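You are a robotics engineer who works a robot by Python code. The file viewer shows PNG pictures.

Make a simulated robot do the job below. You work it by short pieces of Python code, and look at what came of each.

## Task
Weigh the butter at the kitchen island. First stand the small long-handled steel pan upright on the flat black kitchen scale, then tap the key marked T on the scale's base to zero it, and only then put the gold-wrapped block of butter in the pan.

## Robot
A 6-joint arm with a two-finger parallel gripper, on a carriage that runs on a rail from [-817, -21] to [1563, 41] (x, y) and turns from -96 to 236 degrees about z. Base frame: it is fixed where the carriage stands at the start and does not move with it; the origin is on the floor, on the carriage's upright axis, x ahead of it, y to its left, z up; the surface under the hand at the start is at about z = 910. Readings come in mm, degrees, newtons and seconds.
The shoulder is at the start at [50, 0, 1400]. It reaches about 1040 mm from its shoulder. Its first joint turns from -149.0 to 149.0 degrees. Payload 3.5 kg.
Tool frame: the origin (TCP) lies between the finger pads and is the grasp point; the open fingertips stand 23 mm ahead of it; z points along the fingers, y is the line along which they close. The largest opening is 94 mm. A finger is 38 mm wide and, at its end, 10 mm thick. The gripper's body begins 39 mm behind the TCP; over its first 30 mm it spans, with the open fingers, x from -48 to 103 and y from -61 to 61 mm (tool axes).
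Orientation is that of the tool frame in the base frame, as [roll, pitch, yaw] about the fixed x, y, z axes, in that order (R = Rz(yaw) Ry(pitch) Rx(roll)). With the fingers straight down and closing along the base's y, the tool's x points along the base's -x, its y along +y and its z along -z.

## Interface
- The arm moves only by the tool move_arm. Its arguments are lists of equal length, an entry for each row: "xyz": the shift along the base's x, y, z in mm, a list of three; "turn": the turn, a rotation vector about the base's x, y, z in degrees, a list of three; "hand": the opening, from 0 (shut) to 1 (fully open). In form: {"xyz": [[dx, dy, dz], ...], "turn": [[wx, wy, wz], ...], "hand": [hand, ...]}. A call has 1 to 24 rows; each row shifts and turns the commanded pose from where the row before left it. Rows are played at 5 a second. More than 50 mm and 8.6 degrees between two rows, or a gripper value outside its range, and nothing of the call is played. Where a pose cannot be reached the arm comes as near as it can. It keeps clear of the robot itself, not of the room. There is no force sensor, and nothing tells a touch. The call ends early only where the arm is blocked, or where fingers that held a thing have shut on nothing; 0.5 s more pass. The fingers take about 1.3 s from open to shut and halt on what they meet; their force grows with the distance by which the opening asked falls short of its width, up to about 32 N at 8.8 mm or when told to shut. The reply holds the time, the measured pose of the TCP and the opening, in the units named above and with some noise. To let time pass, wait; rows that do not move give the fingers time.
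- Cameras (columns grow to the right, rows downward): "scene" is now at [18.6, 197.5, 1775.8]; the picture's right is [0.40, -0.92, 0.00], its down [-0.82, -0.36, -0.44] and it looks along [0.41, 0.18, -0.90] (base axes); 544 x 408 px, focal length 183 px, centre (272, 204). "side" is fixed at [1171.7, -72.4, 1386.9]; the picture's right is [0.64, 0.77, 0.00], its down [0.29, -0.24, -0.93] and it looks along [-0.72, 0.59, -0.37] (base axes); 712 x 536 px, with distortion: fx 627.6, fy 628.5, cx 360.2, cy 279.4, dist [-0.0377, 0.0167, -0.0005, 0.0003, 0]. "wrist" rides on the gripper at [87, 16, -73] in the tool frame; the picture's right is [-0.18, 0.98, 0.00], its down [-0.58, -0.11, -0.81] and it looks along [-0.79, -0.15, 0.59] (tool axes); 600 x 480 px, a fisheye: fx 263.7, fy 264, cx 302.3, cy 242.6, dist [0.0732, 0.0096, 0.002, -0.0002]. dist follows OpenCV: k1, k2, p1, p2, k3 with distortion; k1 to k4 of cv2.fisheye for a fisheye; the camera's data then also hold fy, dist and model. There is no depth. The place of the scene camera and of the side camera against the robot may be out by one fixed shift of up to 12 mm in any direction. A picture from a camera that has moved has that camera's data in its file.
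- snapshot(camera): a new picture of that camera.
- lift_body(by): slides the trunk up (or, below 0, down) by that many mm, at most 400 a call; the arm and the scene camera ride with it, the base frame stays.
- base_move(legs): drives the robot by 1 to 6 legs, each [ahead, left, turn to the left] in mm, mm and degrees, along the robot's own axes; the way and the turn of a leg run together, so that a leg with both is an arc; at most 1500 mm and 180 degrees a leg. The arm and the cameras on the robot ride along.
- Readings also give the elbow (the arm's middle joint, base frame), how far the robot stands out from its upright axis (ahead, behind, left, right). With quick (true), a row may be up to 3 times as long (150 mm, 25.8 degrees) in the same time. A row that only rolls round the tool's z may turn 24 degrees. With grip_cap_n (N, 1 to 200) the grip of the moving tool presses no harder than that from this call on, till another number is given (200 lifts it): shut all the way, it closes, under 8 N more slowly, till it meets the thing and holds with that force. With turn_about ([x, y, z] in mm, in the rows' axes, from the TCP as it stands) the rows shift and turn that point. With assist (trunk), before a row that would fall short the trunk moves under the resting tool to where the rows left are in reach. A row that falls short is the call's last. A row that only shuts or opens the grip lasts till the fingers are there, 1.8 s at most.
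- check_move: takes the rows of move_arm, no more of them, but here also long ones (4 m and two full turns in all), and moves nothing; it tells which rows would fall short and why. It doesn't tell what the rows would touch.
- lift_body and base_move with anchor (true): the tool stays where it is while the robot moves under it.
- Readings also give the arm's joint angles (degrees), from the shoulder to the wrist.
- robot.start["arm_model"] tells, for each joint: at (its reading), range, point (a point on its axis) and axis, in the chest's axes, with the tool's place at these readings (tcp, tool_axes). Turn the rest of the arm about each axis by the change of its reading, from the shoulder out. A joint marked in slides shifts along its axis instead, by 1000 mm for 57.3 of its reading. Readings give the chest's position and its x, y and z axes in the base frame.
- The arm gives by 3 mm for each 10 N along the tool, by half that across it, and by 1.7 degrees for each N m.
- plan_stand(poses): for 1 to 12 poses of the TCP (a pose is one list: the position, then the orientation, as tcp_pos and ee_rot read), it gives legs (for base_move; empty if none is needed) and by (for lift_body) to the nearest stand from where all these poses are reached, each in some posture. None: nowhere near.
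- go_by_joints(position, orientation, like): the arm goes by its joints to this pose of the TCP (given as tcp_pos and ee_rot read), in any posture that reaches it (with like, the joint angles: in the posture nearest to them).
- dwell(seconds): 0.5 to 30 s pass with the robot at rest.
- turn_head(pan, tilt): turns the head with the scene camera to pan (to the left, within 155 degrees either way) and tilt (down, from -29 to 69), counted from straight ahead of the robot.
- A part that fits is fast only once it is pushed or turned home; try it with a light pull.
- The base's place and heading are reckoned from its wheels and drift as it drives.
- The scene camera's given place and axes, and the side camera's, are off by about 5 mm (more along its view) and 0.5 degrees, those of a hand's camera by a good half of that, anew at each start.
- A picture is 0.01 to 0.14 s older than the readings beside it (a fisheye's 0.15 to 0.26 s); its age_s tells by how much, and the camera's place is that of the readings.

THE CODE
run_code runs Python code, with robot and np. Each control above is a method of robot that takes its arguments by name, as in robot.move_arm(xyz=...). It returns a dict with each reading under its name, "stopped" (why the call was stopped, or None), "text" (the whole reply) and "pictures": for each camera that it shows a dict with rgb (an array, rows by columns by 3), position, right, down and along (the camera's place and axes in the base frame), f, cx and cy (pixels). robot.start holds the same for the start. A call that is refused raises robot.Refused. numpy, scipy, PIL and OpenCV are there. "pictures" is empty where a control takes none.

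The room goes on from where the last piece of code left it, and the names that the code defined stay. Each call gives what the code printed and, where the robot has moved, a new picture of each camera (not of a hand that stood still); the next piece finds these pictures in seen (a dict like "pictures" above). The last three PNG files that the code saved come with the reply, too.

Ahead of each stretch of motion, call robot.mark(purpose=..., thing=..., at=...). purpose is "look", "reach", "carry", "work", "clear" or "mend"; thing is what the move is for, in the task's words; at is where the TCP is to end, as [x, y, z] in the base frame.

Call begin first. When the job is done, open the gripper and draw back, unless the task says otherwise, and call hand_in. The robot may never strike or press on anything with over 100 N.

Request:
begin()

```text
The code runs in /workdir/runs/start0.
time_s: 0.0
tcp_pos: [629.7, 411.0, 1226.9]
ee_rot: [-180.0, -0.1, 180.0]
gripper_width: 93.9
joint angles: [-35.3, 0.0, 8.4, 9.4, 0.0, -90.0, 35.3]
elbow: [546.4, 353.5, 1401.0]
trunk travel left (down, up): [-925.0, 45.0]
robot x, y, heading: [-0.2, 3.2, -0.3]
stands out: [1776.0, 1030.0, 472.0, 219.0]
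chest position: [-0.5, -1.7, 1399.5]
chest axes: [[1.0, 0.0, 0.0], [0.0, 1.0, 0.0], [0.0, 0.0, 1.0]]
head pan, tilt: [23.4, 63.6]
at 0 s; pictures: scene, wrist, side
```

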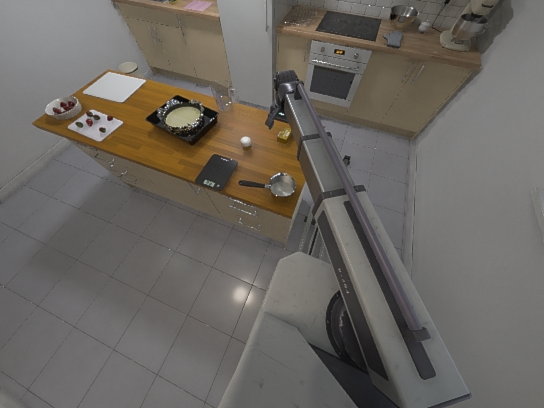

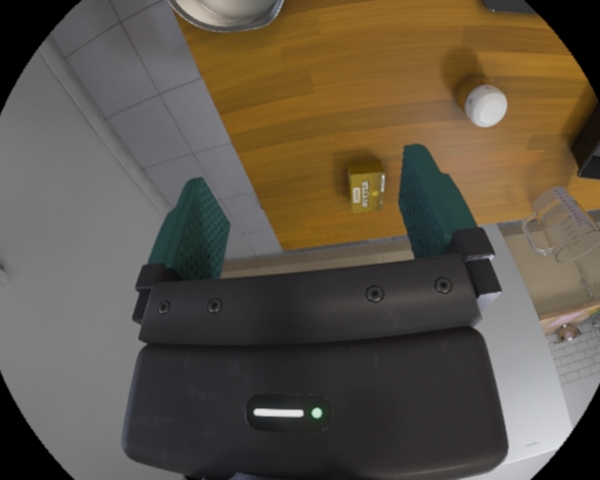

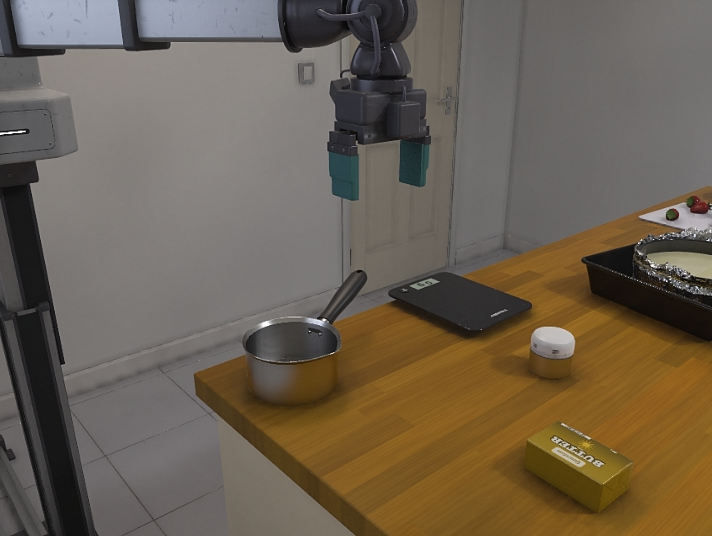

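```python
import cv2, json
from PIL import Image
S=robot.start
print(S.keys())
print(S['arm_model'])
for k,v in S['pictures'].items():
    print(k,{a:b for a,b in v.items() if a!='rgb'})
def crop(p,box,s,name):
    im=Image.fromarray(p['rgb']).crop(box); im=im.resize((im.width*s,im.height*s),Image.BICUBIC); im.save(name)
P=S['pictures']
crop(P['side'],(370,250,560,350),6,'a.png')
crop(P['side'],(220,250,400,420),6,'b.png')
crop(P['scene'],(180,110,320,220),8,'c.png')
```

```text
dict_keys(['stopped', 'text', 'time_s', 'tcp_pos', 'ee_rot', 'gripper_width', 'joint angles', 'elbow', 'trunk travel left (down, up)', 'robot x, y, heading', 'stands out', 'chest position', 'chest axes', 'head pan, tilt', 'pictures', 'arm_model'])
{'at': [-35.31, 0.0, 8.4, 9.38, 0.0, -90.0, 35.31], 'range': [[-147.0, 147.0], [0.0, 0.0], [0.0, 14.0], [0.0, 14.0], [-164.0, 164.0], [-115.0, 115.0], [-172.0, 172.0]], 'point': [[50.0, 0.0, -110.0], [50.0, 0.0, 0.0], [398.1, 246.6, 0.0], [548.0, 352.8, 0.0], [548.0, 352.8, 0.0], [629.6, 410.6, 0.0], [629.6, 410.6, -65.0]], 'axis': [[0.0, 0.0, -1.0], [0.0, 0.0, 0.0], [0.816, 0.578, 0.0], [0.816, 0.578, 0.0], [0.816, 0.578, 0.0], [0.578, -0.816, 0.0], [0.0, 0.0, -1.0]], 'slides': [False, False, True, True, False, False, False], 'tcp': [629.6, 410.6, -172.0], 'tool_axes': [[-1.0, 0.0, 0.0], [0.0, 1.0, 0.0], [0.0, 0.0, -1.0]]}
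scene {'position': array([  18.6,  197.5, 1775.8]), 'right': array([ 0.3967, -0.918 ,  0.    ]), 'down': array([-0.8225, -0.3554, -0.444 ]), 'along': array([ 0.4076,  0.1761, -0.896 ]), 'f': 183.1, 'cx': 272.0, 'cy': 204.0, 'age_s': 0.042}
wrist {'position': array([ 541.5,  427.3, 1301.8]), 'right': array([1.837e-01, 9.830e-01, 3.000e-04]), 'down': array([ 0.581 , -0.1088,  0.8066]), 'along': array([ 0.7929, -0.1479, -0.5911]), 'f': 263.7, 'cx': 302.3, 'cy': 242.6, 'fy': 264.0, 'dist': array([ 0.0732,  0.0096,  0.002 , -0.0002]), 'model': 'fisheye', 'age_s': 0.162}
side {'position': array([1171.7,  -72.4, 1386.9]), 'right': array([0.6365, 0.7713, 0.    ]), 'down': array([ 0.2881, -0.2378, -0.9276]), 'along': array([-0.7154,  0.5904, -0.3736]), 'f': 627.6, 'cx': 360.2, 'cy': 279.4, 'fy': 628.5, 'dist': array([-0.0377,  0.0167, -0.0005,  0.0003,  0.    ]), 'model': 'radial', 'age_s': 0.06}
at 0 s; pictures: a.png, b.png, c.png
```

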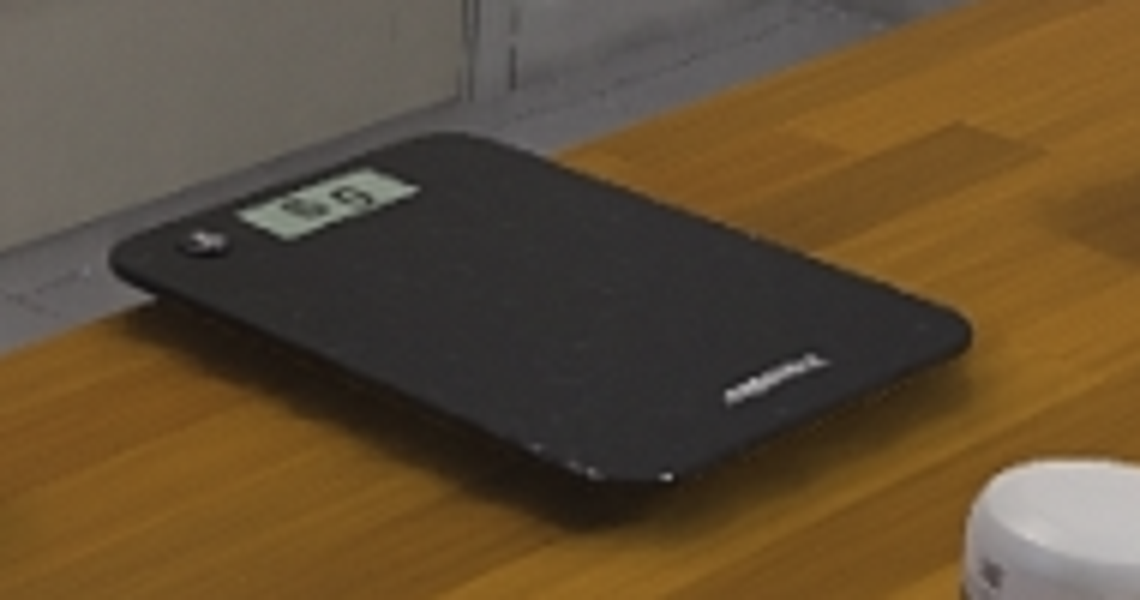

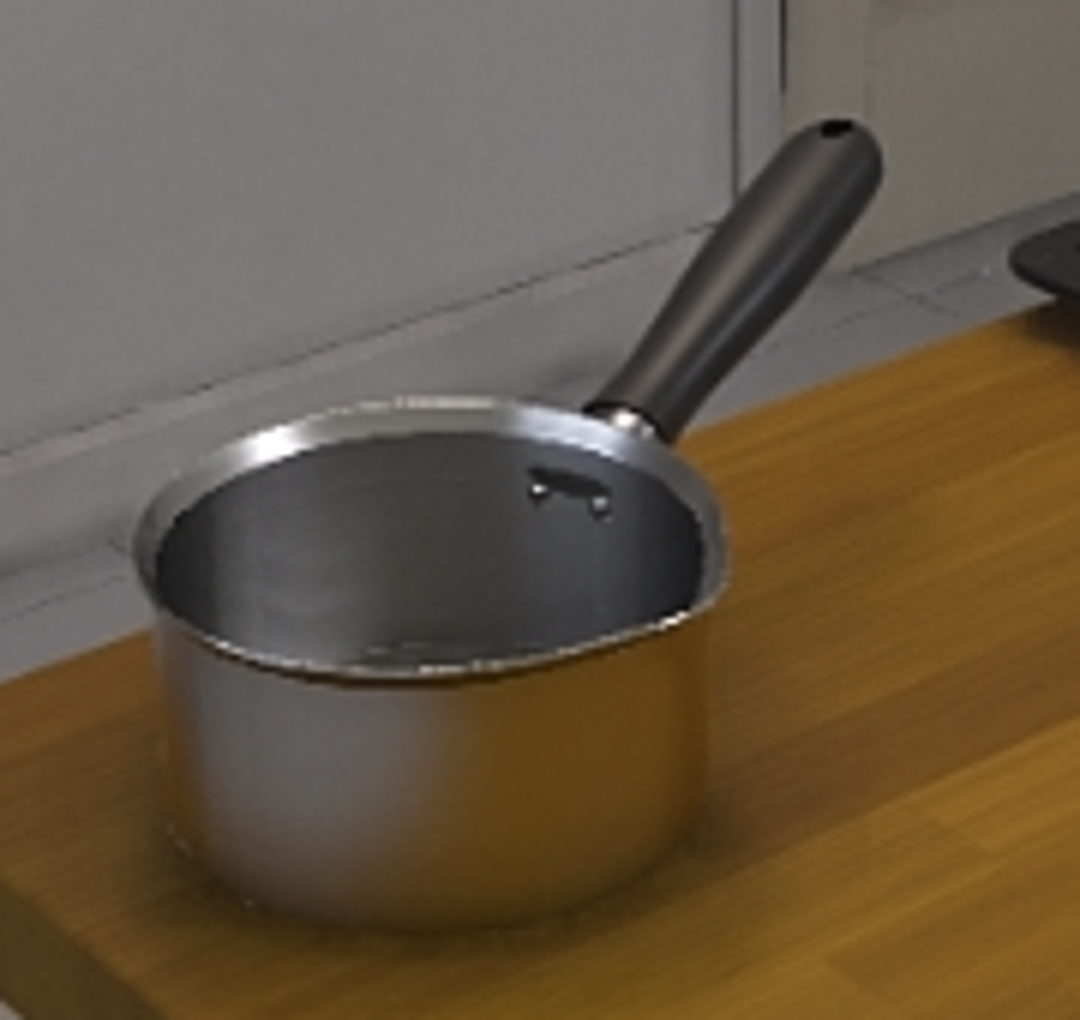

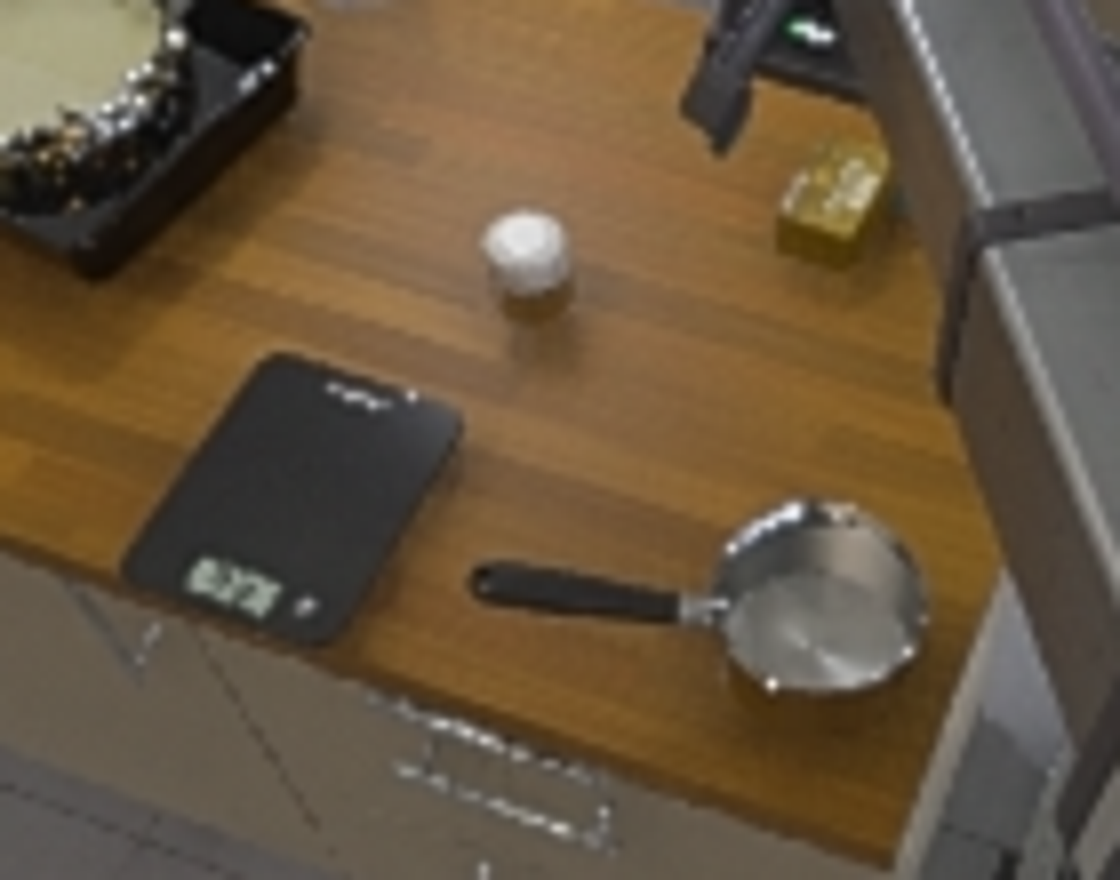

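```python
from scipy.spatial.transform import Rotation as Rot
from scipy.optimize import least_squares
np.set_printoptions(precision=1,suppress=True)
def Kof(p): return np.array([[p['f'],0,p['cx']],[0,p.get('fy',p['f']),p['cy']],[0,0,1.]])
def ray(p,u,v):
    pt=np.array([[[u,v]]],float);K=Kof(p)
    if p.get('model')=='fisheye':
        x=(u-p['cx'])/p['f'];y=(v-p['cy'])/p['fy'];r=np.hypot(x,y);k=p['dist'];t=r
        for _ in range(30): t-= (t*(1+k[0]*t**2+k[1]*t**4+k[2]*t**6+k[3]*t**8)-r)/(1+3*k[0]*t**2+5*k[1]*t**4+7*k[2]*t**6+9*k[3]*t**8)
        d=np.array([np.sin(t)*x/max(r,1e-9),np.sin(t)*y/max(r,1e-9),np.cos(t)])
    elif 'dist' in p:
        x,y=cv2.undistortPoints(pt,K,np.array(p['dist']))[0,0]; d=np.array([x,y,1])
    else: d=np.array([(u-p['cx'])/p['f'],(v-p['cy'])/p['f'],1])
    d=d[0]*p['right']+d[1]*p['down']+d[2]*p['along']
    return np.array(p['position'],float),d/np.linalg.norm(d)
def onz(p,u,v,z):
    o,d=ray(p,u,v); return o+d*(z-o[2])/d[2]
def proj(p,X):
    X=np.atleast_2d(np.array(X,float))-p['position']
    c=np.stack([X@p['right'],X@p['down'],X@p['along']],1)
    if p.get('model')=='fisheye':
        r=np.hypot(c[:,0],c[:,1]);t=np.arctan2(r,c[:,2]);k=p['dist']
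        td=t*(1+k[0]*t**2+k[1]*t**4+k[2]*t**6+k[3]*t**8)
        return np.stack([p['cx']+p['f']*td*c[:,0]/r,p['cy']+p['fy']*td*c[:,1]/r],1)
    return cv2.projectPoints(c,np.zeros(3),np.zeros(3),Kof(p),np.array(p.get('dist',np.zeros(5)),float))[0][:,0]
def tri(*obs):
    A=np.zeros((3,3));b=np.zeros(3);rs=[]
    for p,u,v in obs:
        o,d=ray(p,u,v);M=np.eye(3)-np.outer(d,d);A+=M;b+=M@o;rs.append((o,M))
    X=np.linalg.solve(A,b)
    return X,np.array([np.linalg.norm(M@(X-o)) for o,M in rs])
sd,sc,wr=P['side'],P['scene'],P['wrist']
A=lambda x,y:(sd,370+x/6-.5,250+y/6-.5)
B=lambda x,y:(sd,220+x/6-.5,250+y/6-.5)
C=lambda x,y:(sc,180+x/8-.5,110+y/8-.5)
print('T',tri(A(205,239),C(305,606)))
print('disp',tri(A(328,203),C(232,587)))
print('logo',tri(A(775,379),C(358,396)))
print('hole',tri(B(836,127),C(484,574)))
print('hstart',tri(B(630,425),C(681,609)))
print('rimc',tri(B(432,540),C(820,596)))
for z in (910,):
    print('counter corner',onz(sd,195,373,z),onz(*C(893,862),z))
    print('pan bottom front',onz(*B(440,933),z))
for z in (925,930,935):
  print(z,[onz(*A(*q),z) for q in [(85,255),(445,120),(1000,325),(635,490)]])
  print(z,[onz(*C(*q),z) for q in [(325,655),(112,580),(272,343),(472,408)]])
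crop(P['side'],(500,400,660,530),6,'a.png')
crop(P['wrist'],(320,130,420,230),8,'b.png')
crop(P['side'],(300,50,460,220),6,'c.png')
```

```text
T (array([389.6, 678.7, 931.6]), array([0.3, 0.3]))
disp (array([385.6, 736.1, 926.9]), array([0.5, 0.5]))
logo (array([564.4, 739.6, 927.8]), array([0.2, 0.2]))
hole (array([ 419.9,  544.6, 1010.5]), array([0.5, 0.5]))
hstart (array([468.6, 434.9, 970. ]), array([2., 2.]))
rimc (array([505.8, 352.2, 980.4]), array([0.1, 0.1]))
counter corner [389.3 254.4 910. ] [382.  248.3 910. ]
pan bottom front [552.6 319.6 910. ]
925 [array([364. , 651.3, 925. ]), array([354.4, 824.1, 925. ]), array([579.3, 827.6, 925. ]), array([582. , 658.7, 925. ])]
925 [array([364.6, 650.4, 925. ]), array([358.2, 815.8, 925. ]), array([584.6, 826.2, 925. ]), array([589.5, 658.7, 925. ])]
930 [array([372.7, 643.4, 930. ]), array([363.2, 814.4, 930. ]), array([585.7, 817.9, 930. ]), array([588.4, 650.8, 930. ])]
930 [array([362.6, 647.8, 930. ]), array([356.2, 812.2, 930. ]), array([581.2, 822.5, 930. ]), array([586.1, 656. , 930. ])]
935 [array([381.5, 635.6, 935. ]), array([372. , 804.7, 935. ]), array([592.1, 808.1, 935. ]), array([594.7, 642.9, 935. ])]
935 [array([360.5, 645.1, 935. ]), array([354.2, 808.5, 935. ]), array([577.9, 818.8, 935. ]), array([582.8, 653.2, 935. ])]
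at 0 s; pictures: a.png, b.png, c.png
```

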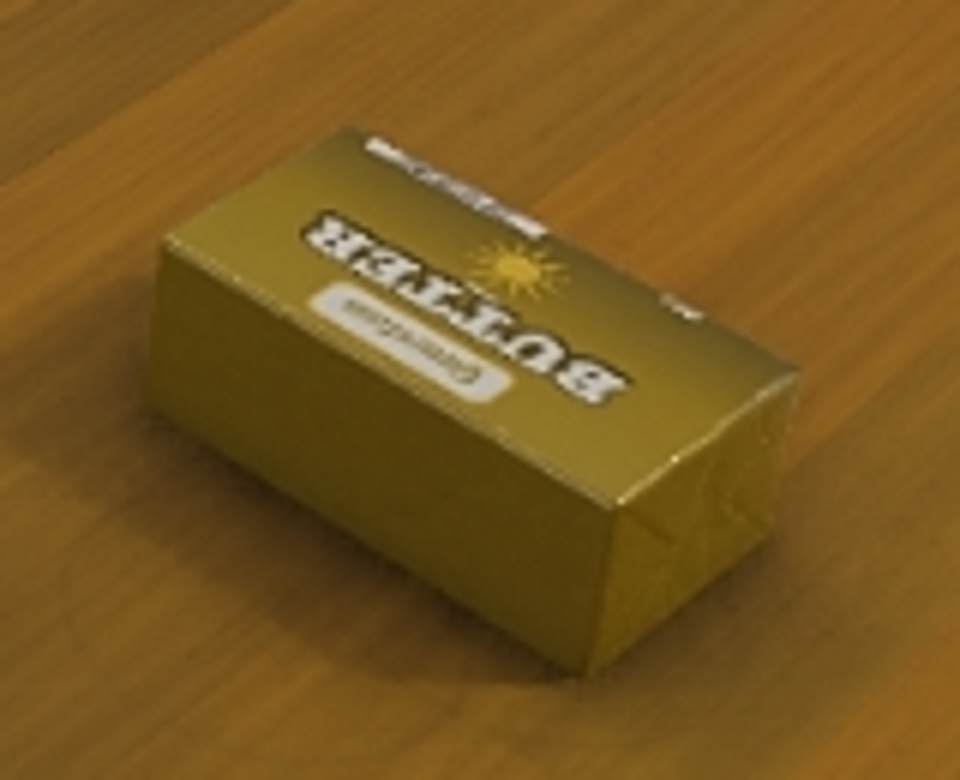

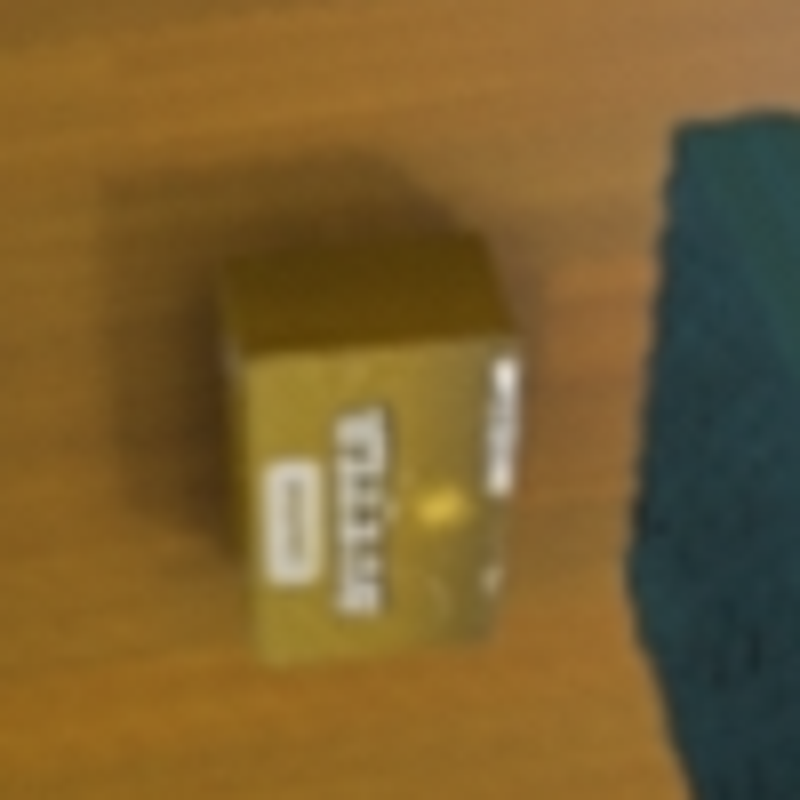

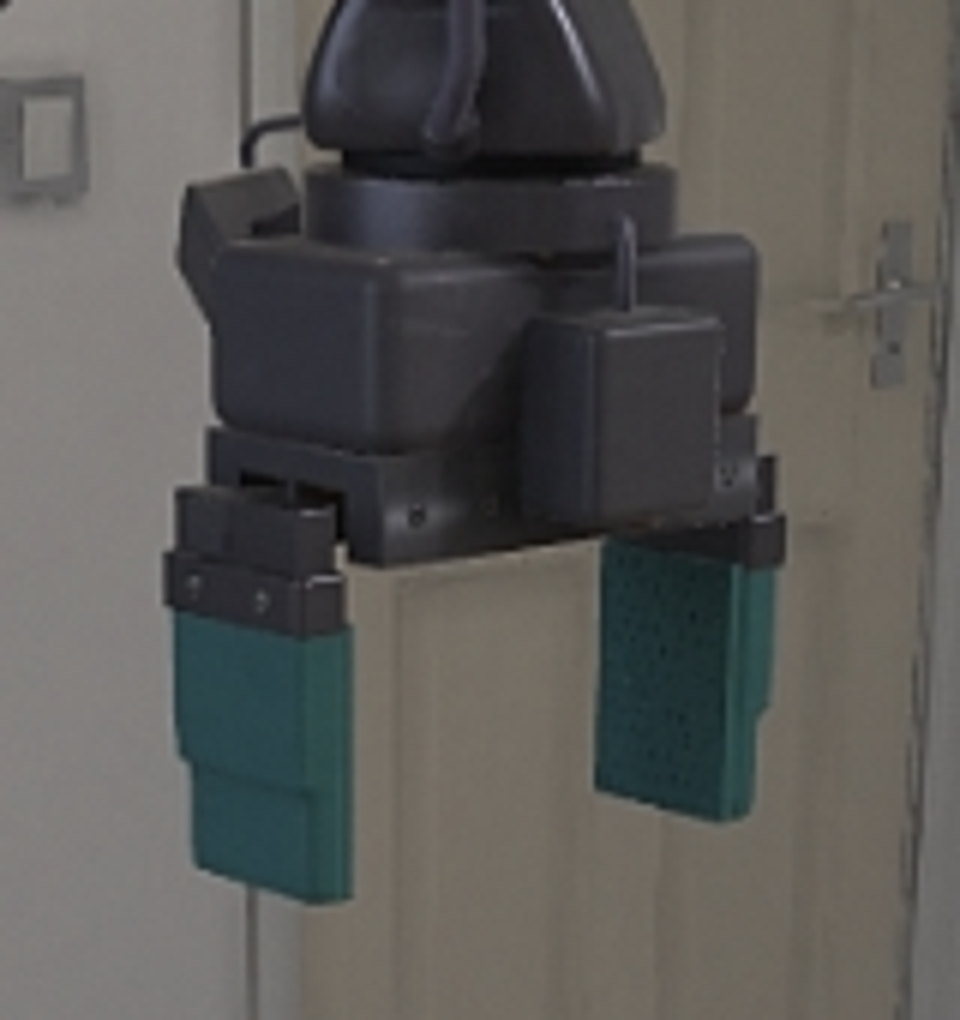

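```python
A2=lambda x,y:(sd,500+x/6-.5,400+y/6-.5)
W2=lambda x,y:(wr,320+x/8-.5,130+y/8-.5)
F2=lambda x,y:(sd,300+x/6-.5,50+y/6-.5)
for a,w in [((165,238),(246,356)),((348,125),(520,334)),((802,370),(494,643)),((616,508),(262,665)),((517,268),(443,508)),((145,405),(220,262))]:
    print(tri(A2(*a),W2(*w)))
for q in [(145,405),(590,680),(772,535)]: print(onz(*A2(*q),910))
tcp=np.array(S['tcp_pos'])
for dx,dy in [(-19,-57),(19,-57),(19,-47),(-19,47),(19,47),(19,57)]:
    q=proj(sd,tcp+[dx,dy,-23])[0]; print(dx,dy,(q+.5-[300,50])*6)
# fit pan rim
pts=[B(*q) for q in [(133,550),(170,482),(260,428),(440,396),(560,407),(690,465),(732,545),(700,612),(600,655),(420,685),(300,675),(190,632)]]+[C(*q) for q in [(712,592),(745,523),(820,497),(895,530),(928,605),(900,670),(830,695),(755,678)]]
def res(x): return [np.linalg.norm(onz(*o,x[2])[:2]-x[:2])-x[3] for o in pts]
r=least_squares(res,[505,352,980,68]);print(r.x,r.fun)
crop(P['wrist'],(150,0,310,60),6,'b.png')
```

```text
(array([834.2, 455. , 949.9]), array([0.7, 0.7]))
(array([835.5, 513.5, 950.7]), array([1.2, 1.2]))
(array([933.3, 511.8, 950.1]), array([1.1, 1.1]))
(array([931.5, 453.4, 949.7]), array([1.8, 1.8]))
(array([883.8, 497.4, 951.4]), array([1.3, 1.3]))
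(array([836.1, 453.1, 913. ]), array([1.3, 1.3]))
[833.7 454.9 910. ]
[931.1 453.7 910. ]
[932.4 513.9 910. ]
-19 -57 [217.1 892.1]
19 -57 [342.5 932.4]
19 -47 [384.1 923.4]
-19 47 [614.3 811.4]
19 47 [743.6 845.6]
19 57 [778.8 838. ]
[505.6 353.1 982.5  71.9] [-2.5 -1.2  1.6  2.1 -0.2 -3.9 -1.7  2.8  0.7  0.5 -0.4 -2.5 -3.6  0.5
  4.  -0.8 -2.   2.6  1.9  2.1]
at 0 s; pictures: b.png
```

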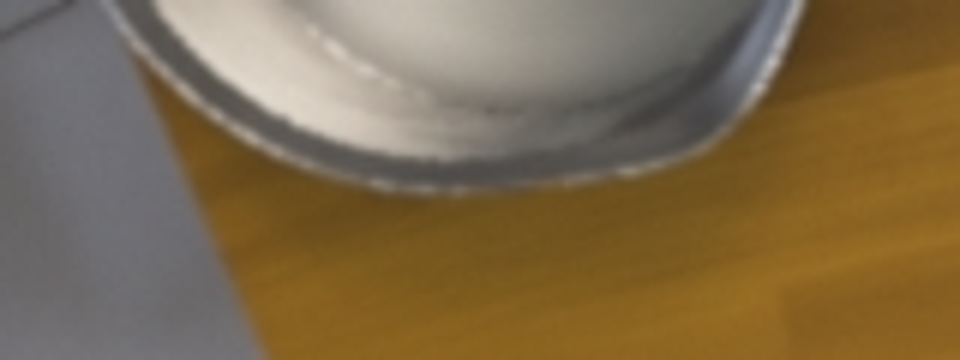

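```python
poses=[[457,463,979,180,0,114],[457,463,1100,180,0,114],[448,848,1060,180,0,114],[448,848,996,180,0,114],[385,675,955,180,0,200],[883,483,948,180,0,180],[497,738,970,180,0,180]]
print(robot.plan_stand(poses=poses))
# trunk housing
print(tri((sd,70,95),(sc,300,252)))
for z in (1240,1260,1280): print(z,onz(sc,300,252,z),onz(sc,279,261,z),onz(sc,262,310,z),onz(sc,222,400,z))
for uv in [(70,95),(77,150),(36,180),(0,165)]:
    o,d=ray(sd,*uv); print(uv,o+d*(130-o[0])/d[0])
Image.fromarray(sc['rgb']).resize((1632,1224),Image.BICUBIC).save('a.png')
```

```text
{'stopped': None, 'text': 'legs: None\nby: None', 'legs': None, 'by': None, 'pictures': {}}
(array([ 143.8,  188.9, 1294.6]), array([19.4, 19.4]))
1240 [ 152.3  167.1 1240. ] [ 105.   213.2 1240. ] [ -23.3  207.  1240. ] [-208.5  215.6 1240. ]
1260 [ 147.3  168.2 1260. ] [ 101.7  212.6 1260. ] [ -21.8  206.7 1260. ] [-200.   214.9 1260. ]
1280 [ 142.3  169.4 1280. ] [  98.5  212.1 1280. ] [ -20.2  206.3 1280. ] [-191.5  214.3 1280. ]
(70, 95) [ 130.   212.7 1293.1]
(77, 150) [ 130.   210.  1209.7]
(36, 180) [ 130.   142.8 1172. ]
(0, 165) [ 130.    97.9 1201.2]
at 0 s; pictures: scene, wrist, side, a.png
```

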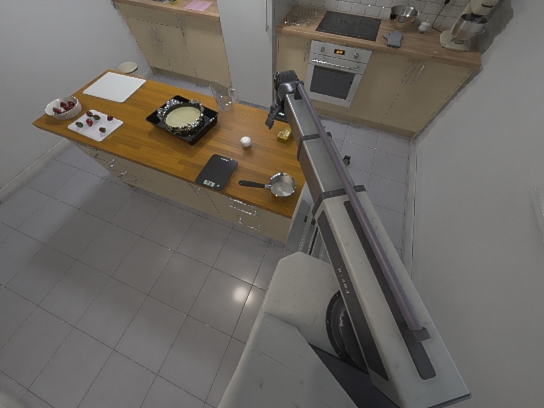

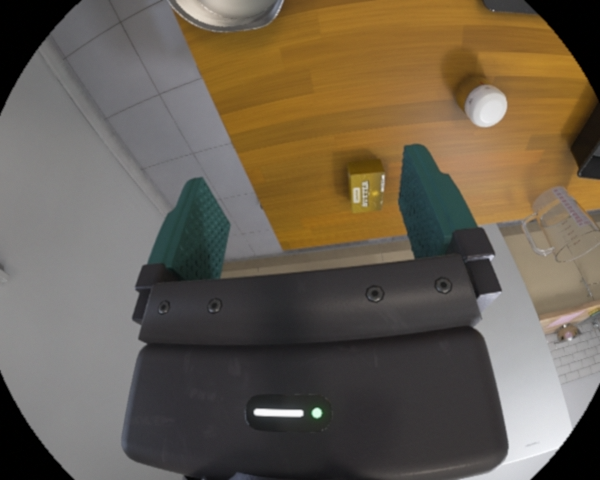

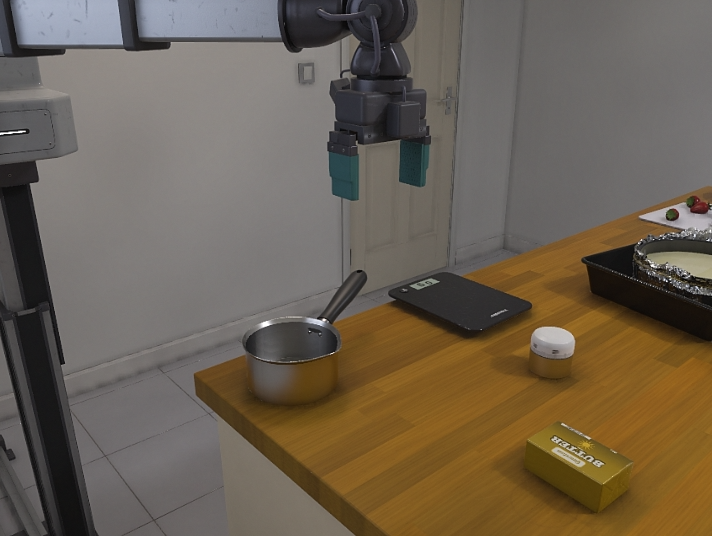

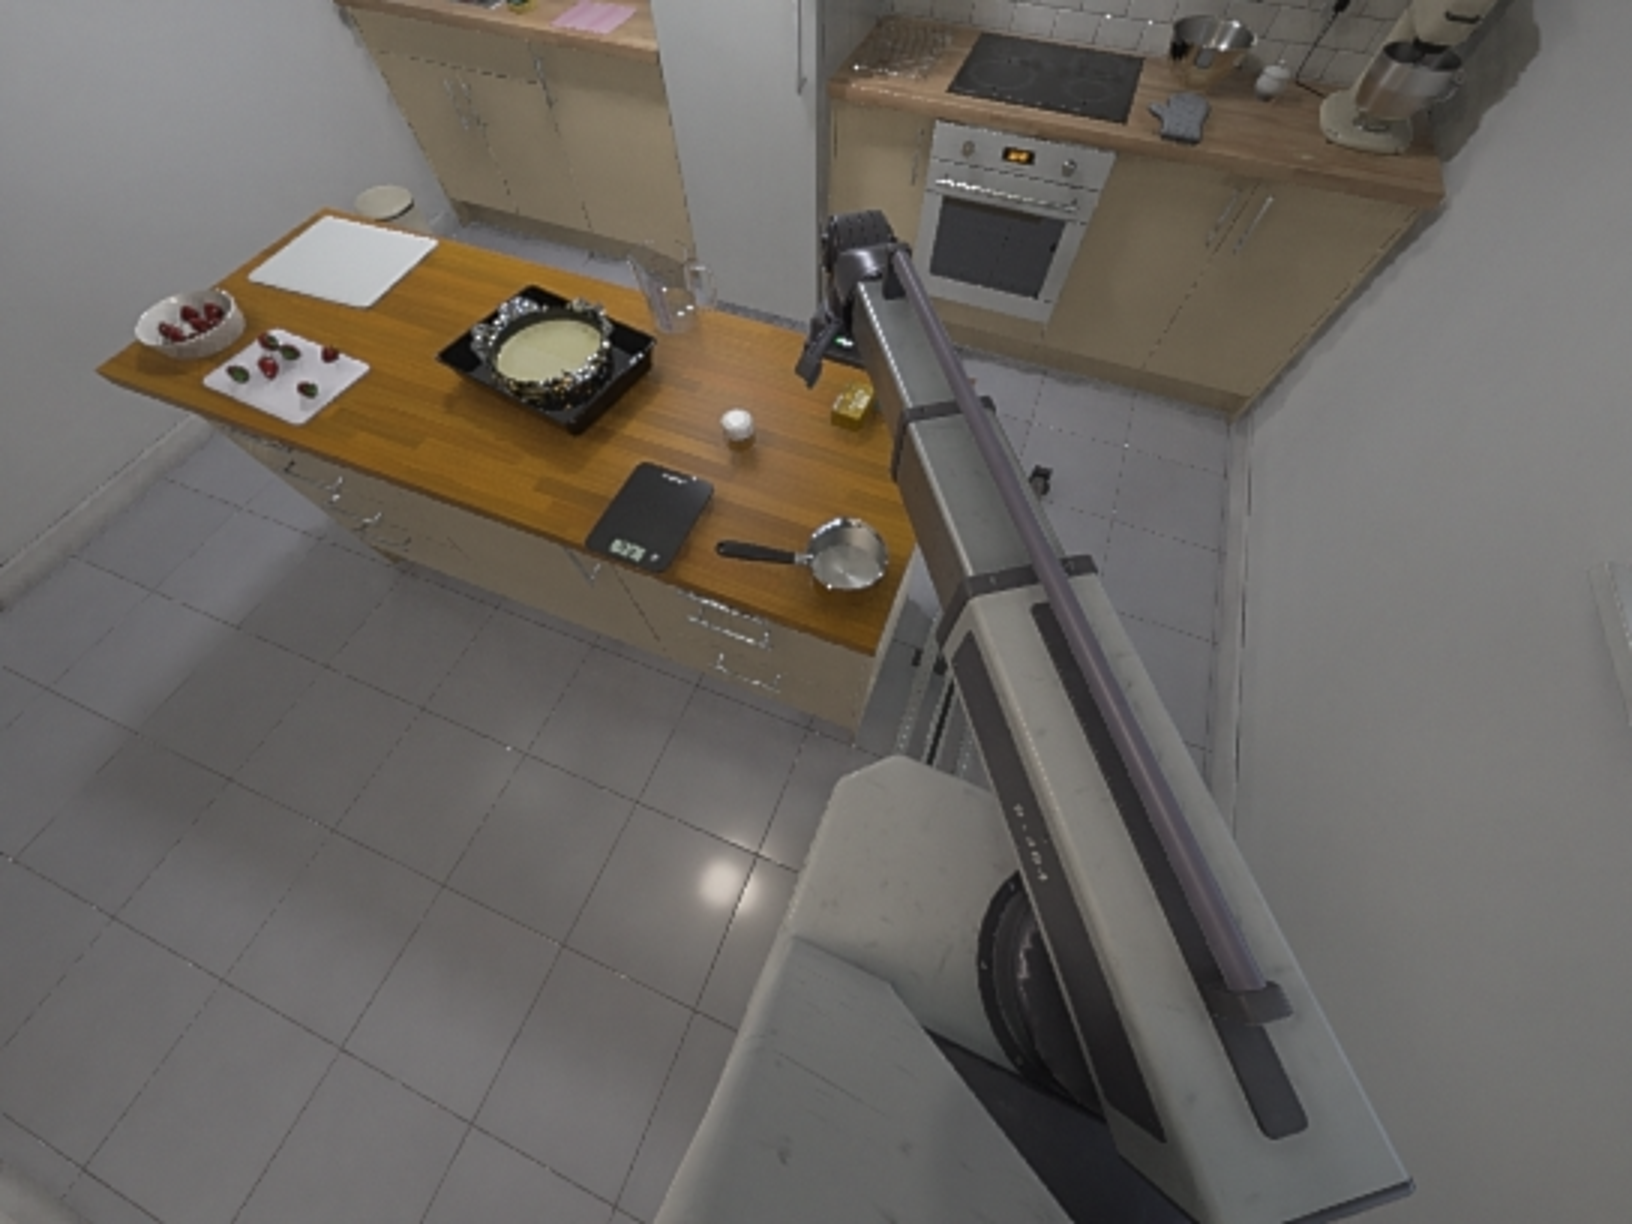

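```python
for p in poses: print(p,robot.plan_stand(poses=[p])['text'].replace('\n',' '))
print(robot.check_move(xyz=[[-173,52,-120],[0,0,-128]],turn=[[0,0,-66],[0,0,0]],hand=[.6,.6])['text'])
print(robot.check_move(xyz=[[-173,52,0],[-9,385,0]],turn=[[0,0,-66],[0,0,0]],hand=[.6,.6])['text'])
print(robot.check_move(xyz=[[0,0,-20]]*14,turn=[[0,0,0]]*14,hand=[1]*14)['text'])
print(robot.check_move(xyz=[[-30,15,0]]*20,turn=[[0,0,0]]*20,hand=[1]*20)['text'])
```

```text
[457, 463, 979, 180, 0, 114] legs: None by: None
[457, 463, 1100, 180, 0, 114] legs: None by: None
[448, 848, 1060, 180, 0, 114] legs: None by: None
[448, 848, 996, 180, 0, 114] legs: None by: None
[385, 675, 955, 180, 0, 200] legs: None by: None
[883, 483, 948, 180, 0, 180] legs: None by: None
[497, 738, 970, 180, 0, 180] legs: None by: None
would fall short: row 1, 2 (row 1: the arm can't take that pose from this posture; short by 215.0 mm and 66.0 degrees; no clear posture reaches the last pose from here; with assist the robot looks for a place from which the rows are in reach)
would fall short: row 2 (row 2: joint 2, 3 at its end (1 is at the shoulder); short by 72.0 mm and 0.0 degrees; no clear posture reaches the last pose from here; with assist the robot looks for a place from which the rows are in reach)
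would fall short: row 1, 2, 3, 4, 5, 6, 7, 8, 9, 10, 11, 12, 13, 14 (row 1: the arm can't take that pose from this posture; short by 20.0 mm and 0.0 degrees; no clear posture reaches the last pose from here; with assist the robot looks for a place from which the rows are in reach)
every row is in reach
at 0 s; pictures: scene, wrist, side
```

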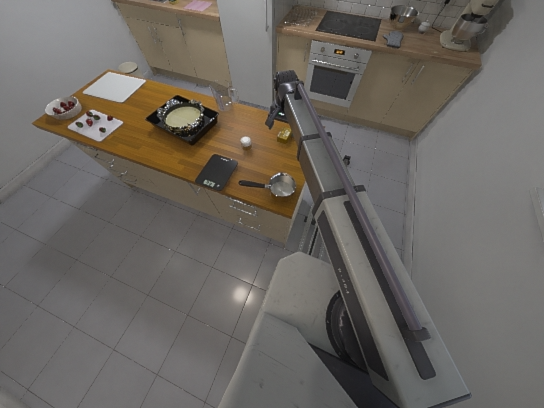

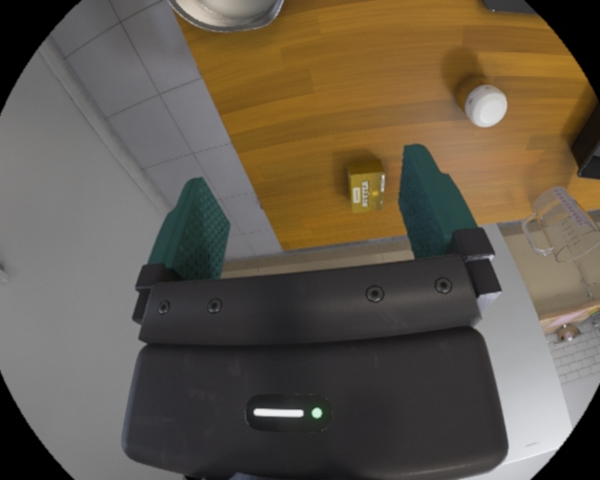

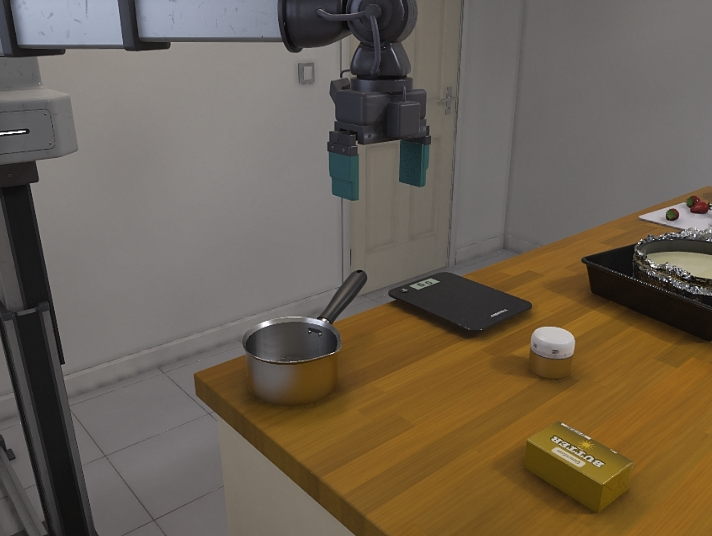

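```python
last=S
def show(r):
    global last
    last=r
    print({k:(np.array(r[k]).tolist() if k!='stopped' else r[k]) for k in ['stopped','time_s','tcp_pos','ee_rot','gripper_width','joint angles','chest position','robot x, y, heading'] if k in r})
    return r
def Rm(e): return Rot.from_euler('xyz',e,degrees=True)
def rows(pos,e,h0,h1,step=35,astep=6.5,n=None,keepz=True):
    d=np.array(pos,float)-np.array(last['tcp_pos'])
    if keepz: d[2]=0
    w=(Rm(e)*Rm(last['ee_rot']).inv()).as_rotvec(degrees=True) if e is not None else np.zeros(3)
    if keepz: w[:2]=0
    if n is None: n=int(max(2,np.ceil(1.25*max(np.linalg.norm(d)/step,np.linalg.norm(w)/astep))))
    t=(np.arange(n)+.5)/n; s=np.minimum(1,np.minimum(t,1-t)/.25); s/=s.sum()
    return dict(xyz=[(d*k).tolist() for k in s],turn=[(w*k).tolist() for k in s],hand=[float(np.clip(h0+(h1-h0)*c,0,1)) for c in np.cumsum(s)])
robot.mark(purpose='reach',thing='small long-handled steel pan',at=[459,458,977])
r=show(robot.base_move(legs=[[220,5.7,0]],anchor=True))
print(r['text'])
R_=rows([459,458,0],[180,0,114],1,.7)
print(robot.check_move(**R_)['text'])
r=show(robot.move_arm(**R_))
hi={c:robot.snapshot(camera=c)['pictures'][c] for c in ('wrist','side','scene')}; hi_r=r
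r=show(robot.lift_body(by=-150))
```

```text
{'stopped': None, 'time_s': 4.8, 'tcp_pos': [629.4, 411.1, 1226.8], 'ee_rot': [-180.0, -0.1, 180.0], 'gripper_width': 93.9, 'joint angles': [-48.4, 0.0, 3.6, 4.5, 0.0, -90.0, 48.4], 'chest position': [219.0, 4.7, 1401.5], 'robot x, y, heading': [218.8, 7.4, 0.1]}
time_s: 4.8
tcp_pos: [629.4, 411.1, 1226.8]
ee_rot: [-180.0, -0.1, 180.0]
gripper_width: 93.9
joint angles: [-48.4, 0.0, 3.6, 4.5, 0.0, -90.0, 48.4]
elbow: [564.2, 333.5, 1399.0]
trunk travel left (down, up): [-925.0, 45.0]
robot x, y, heading: [218.8, 7.4, 0.1]
stands out: [1557.0, 1249.0, 466.0, 219.0]
chest position: [219.0, 4.7, 1401.5]
chest axes: [[1.0, 0.0, -0.0003], [0.0, 1.0, 0.0002], [0.0003, -0.0002, 1.0]]
head pan, tilt: [23.4, 63.6]
every row is in reach
{'stopped': None, 'time_s': 7.8, 'tcp_pos': [457.8, 458.4, 1227.9], 'ee_rot': [179.8, 0.3, 113.8], 'gripper_width': 66.1, 'joint angles': [-67.4, 0.0, 2.1, 3.0, -0.3, -90.0, 133.6], 'chest position': [219.5, 5.6, 1399.3], 'robot x, y, heading': [218.6, 7.4, 0.1]}
{'stopped': None, 'time_s': 10.0, 'tcp_pos': [458.7, 458.5, 1077.5], 'ee_rot': [179.8, 0.0, 114.0], 'gripper_width': 66.1, 'joint angles': [-67.4, 0.0, 2.1, 3.0, -0.2, -90.0, 133.4], 'chest position': [218.5, 5.7, 1250.0], 'robot x, y, heading': [218.6, 7.4, 0.1]}
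at 10 s; pictures: scene, wrist, side
```

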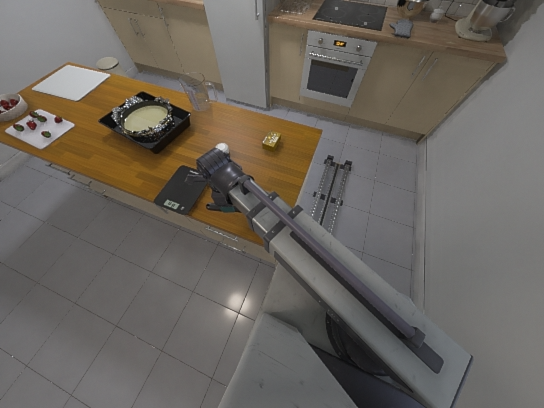

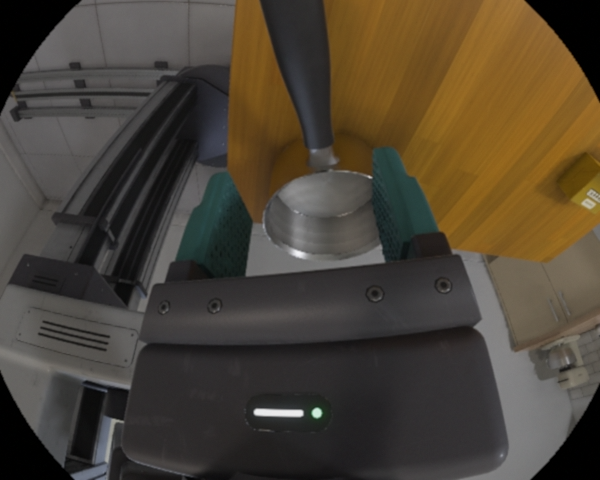

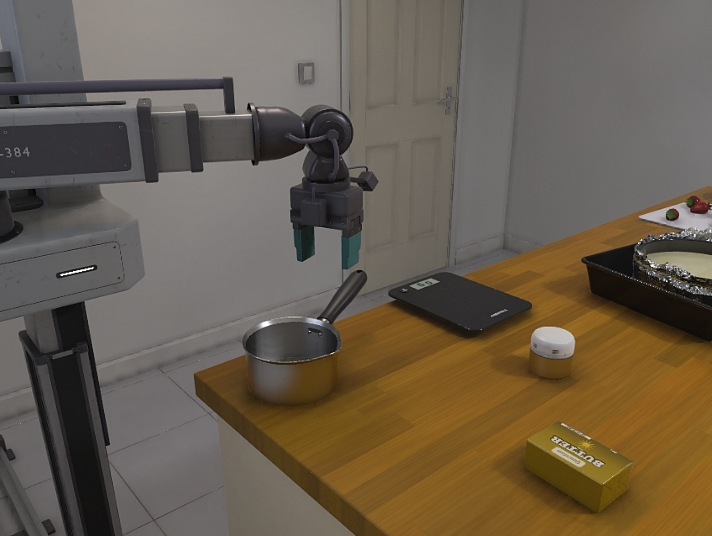

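```python
lo=dict(seen); lo_r=last
print({a:b for a,b in lo['wrist'].items() if a!='rgb'}); print({a:b for a,b in lo['side'].items() if a!='rgb'})
crop(hi['wrist'],(220,0,400,200),5,'a.png')
crop(lo['wrist'],(220,0,420,280),4,'b.png')
crop(lo['side'],(270,160,400,340),6,'c.png')
```

```text
{'position': array([ 437. ,  544.7, 1152.7]), 'right': array([1. , 0.2, 0. ]), 'down': array([ 0.1, -0.6,  0.8]), 'along': array([ 0.2, -0.8, -0.6]), 'f': 263.7, 'cx': 302.3, 'cy': 242.6, 'fy': 264.0, 'dist': array([ 0.1,  0. ,  0. , -0. ]), 'model': 'fisheye', 'age_s': 0.187}
{'position': array([1171.7,  -72.4, 1386.9]), 'right': array([0.6, 0.8, 0. ]), 'down': array([ 0.3, -0.2, -0.9]), 'along': array([-0.7,  0.6, -0.4]), 'f': 627.6, 'cx': 360.2, 'cy': 279.4, 'fy': 628.5, 'dist': array([-0.,  0., -0.,  0.,  0.]), 'model': 'radial', 'age_s': 0.086}
at 10 s; pictures: a.png, b.png, c.png
```

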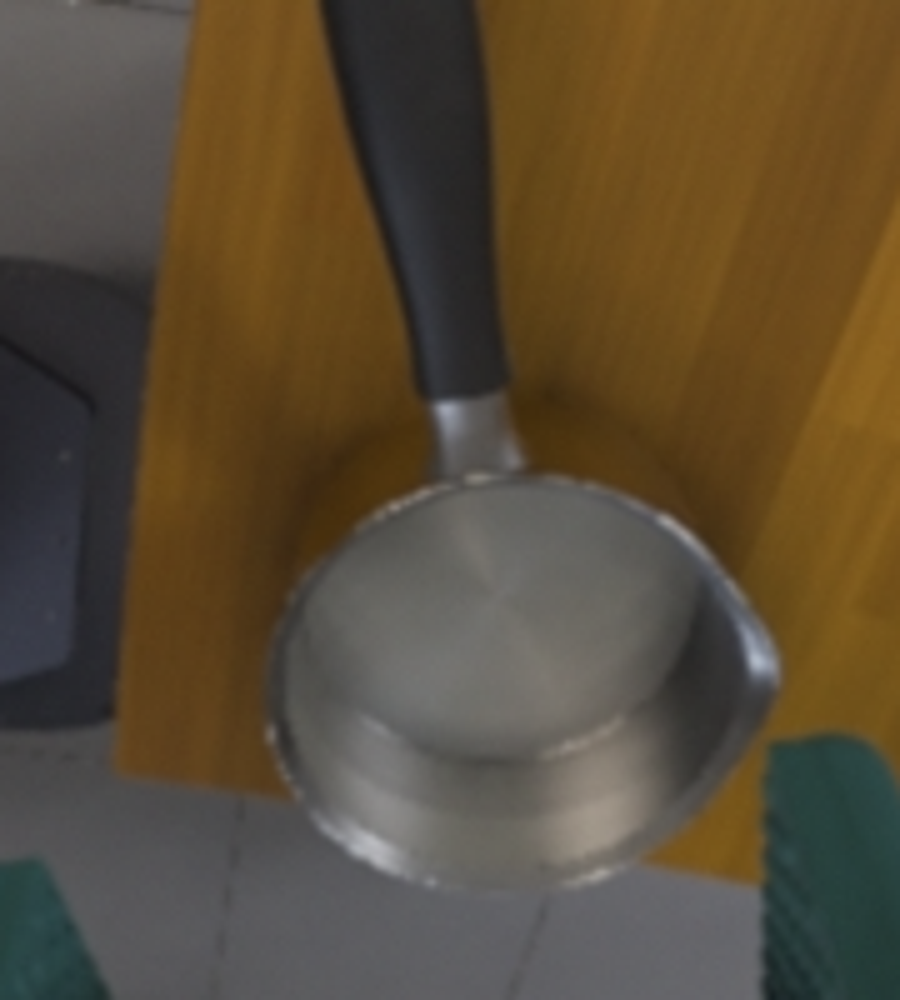

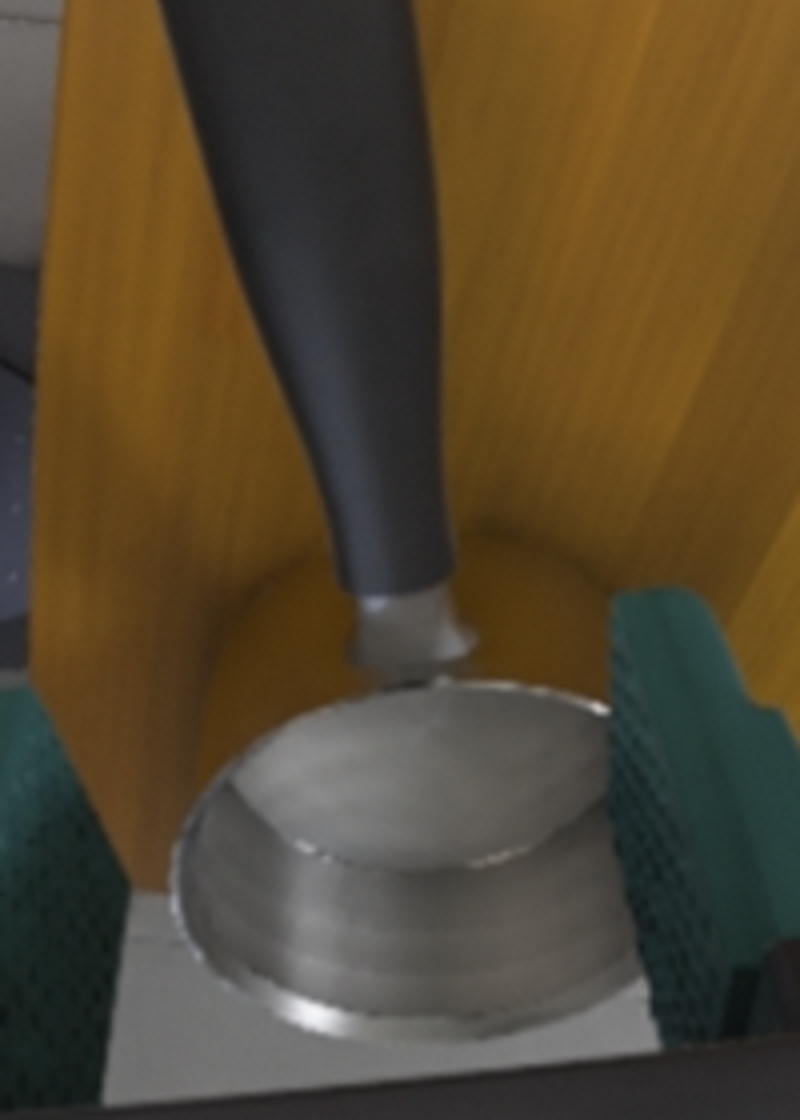

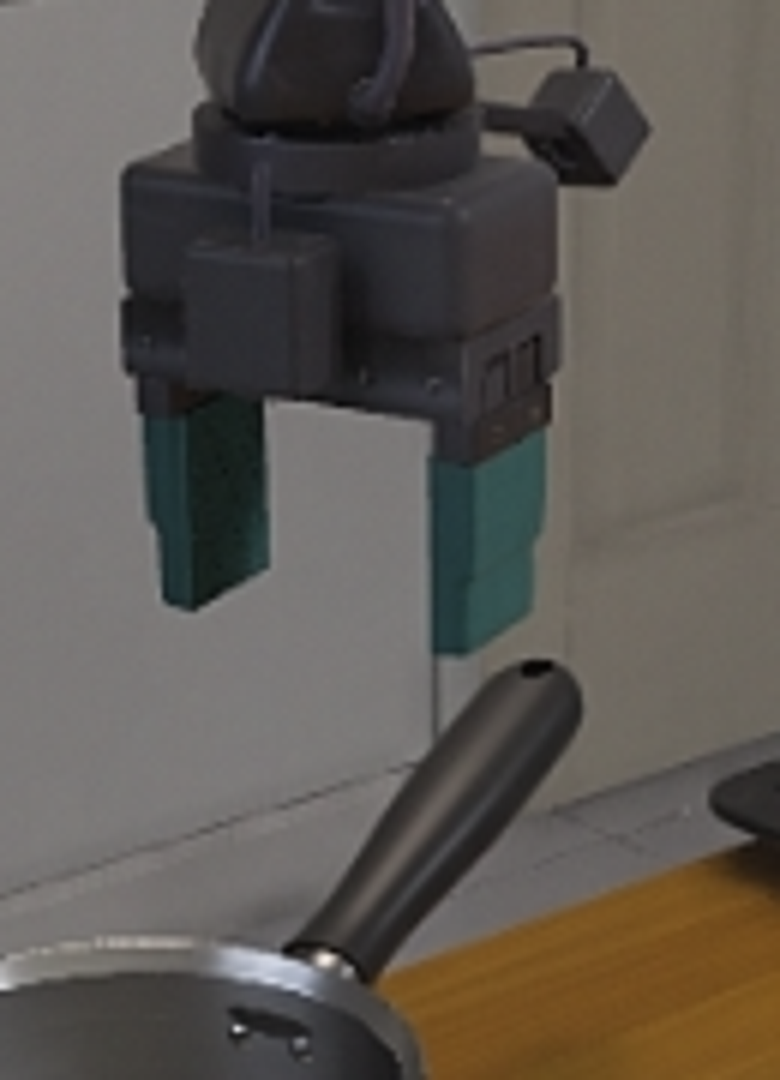

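```python
H=lambda x,y:(hi['wrist'],220+x/5-.5,y/5-.5)
L=lambda x,y:(lo['wrist'],220+x/4-.5,y/4-.5)
G=lambda x,y:(lo['side'],270+x/6-.5,160+y/6-.5)
print('hstart',tri(H(464,398),L(398,595)),tri(H(464,398),L(398,595),G(325,945)))
print('corner',tri(H(116,772),(sd,195,373)),onz(*H(116,772),910))
print('bottom centre',onz(*H(497,597),913))
pts=[H(*q) for q in [(268,700),(295,590),(385,508),(480,475),(580,480),(665,515),(285,780),(360,860),(430,885),(510,892),(600,882)]]+[L(*q) for q in [(172,890),(200,805),(300,715),(440,680),(540,688),(605,708),(205,965),(320,1033),(430,1042),(540,1024),(630,985)]]
r=least_squares(res,[505,352,980,68]);print(r.x,r.fun)
pts=[B(*q) for q in [(133,550),(170,482),(260,428),(440,396),(560,407),(690,465),(420,685),(300,675),(190,632)]]
for z in (976,980,984):
    r2=least_squares(lambda x:res([x[0],x[1],z,x[2]]),[505,352,68]);print(z,r2.x,r2.fun)
for (a,b,z) in [((338,585),(456,567),971),((300,430),(441,410),980),((235,260),(440,230),990),((162,10),(411,0),998)]:
    a=onz(*L(*a),z);b=onz(*L(*b),z);print((a+b)/2,np.linalg.norm(a-b))
for (a,b,z) in [((418,396),(510,382),971),((390,260),(495,245),982),((345,110),(488,90),993)]:
    a=onz(*H(*a),z);b=onz(*H(*b),z);print((a+b)/2,np.linalg.norm(a-b))
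def tool(r,p): return np.array(r['tcp_pos'])+Rm(r['ee_rot']).apply(p)
for p in [(-19,33,23),(-19,43,23),(19,43,23),(-19,-33,23),(19,-33,23)]:
    print(p,(proj(lo['side'],tool(lo_r,p))[0]+.5-[270,160])*6, proj(lo['wrist'],tool(lo_r,p))[0])
for p in [(19,33,23),(19,43,23),(19,-33,23),(-19,-33,23)]: print(p,(proj(lo['wrist'],tool(lo_r,p))[0]+.5-[220,0])*4)
```

```text
hstart (array([475.6, 439.8, 985.3]), array([0.6, 0.6])) (array([475.6, 435.1, 978.6]), array([2.9, 1. , 3.7]))
corner (array([395.9, 255.4, 910.3]), array([4.3, 4.3])) [398.6 259.6 910. ]
bottom centre [511.3 355.2 913. ]
[510.3 359.1 985.6  67.2] [-1.2 -0.   0.1  0.8  0.7  0.9  0.3  1.1 -0.3 -1.   1.7 -0.  -1.5 -0.
 -0.1 -0.6 -0.5  0.7  1.6 -0.9 -1.5 -0.4]
976 [494.  360.   72.1] [-2.  -1.   1.7  2.2  0.2 -3.   2.2  1.1 -1.5]
980 [500.6 355.8  71.4] [-1.9 -1.   1.7  2.2  0.2 -2.9  2.2  1.1 -1.5]
984 [507.2 351.6  70.7] [-1.9 -1.   1.7  2.2  0.2 -2.9  2.1  1.1 -1.5]
[476.7 435.  971. ] 23.656630969708207
[461.9 470.  980. ] 24.070388779391372
[448.6 500.7 990. ] 29.832908933511785
[434.6 532.4 998. ] 30.494658529874737
[477.3 437.6 971. ] 22.48653032530814
[463.3 471.5 982. ] 23.361198754111072
[449.6 504.2 993. ] 28.967137058001168
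(-19, 33, 23) [449.1 671.9] [370.7 206.7]
(-19, 43, 23) [485.5 678.4] [388.8 204.7]
(19, 43, 23) [554.9 629.1] [393.1 145.5]
(-19, -33, 23) [216.7 630.3] [253.9 221.2]
(19, -33, 23) [292.5 584.1] [228.6 169.9]
(19, 33, 23) [605.3 593.3]
(19, 43, 23) [694.3 584.1]
(19, -33, 23) [ 36.3 681.7]
(-19, -33, 23) [137.7 886.7]
at 10 s; pictures: none, as the robot has not moved
```

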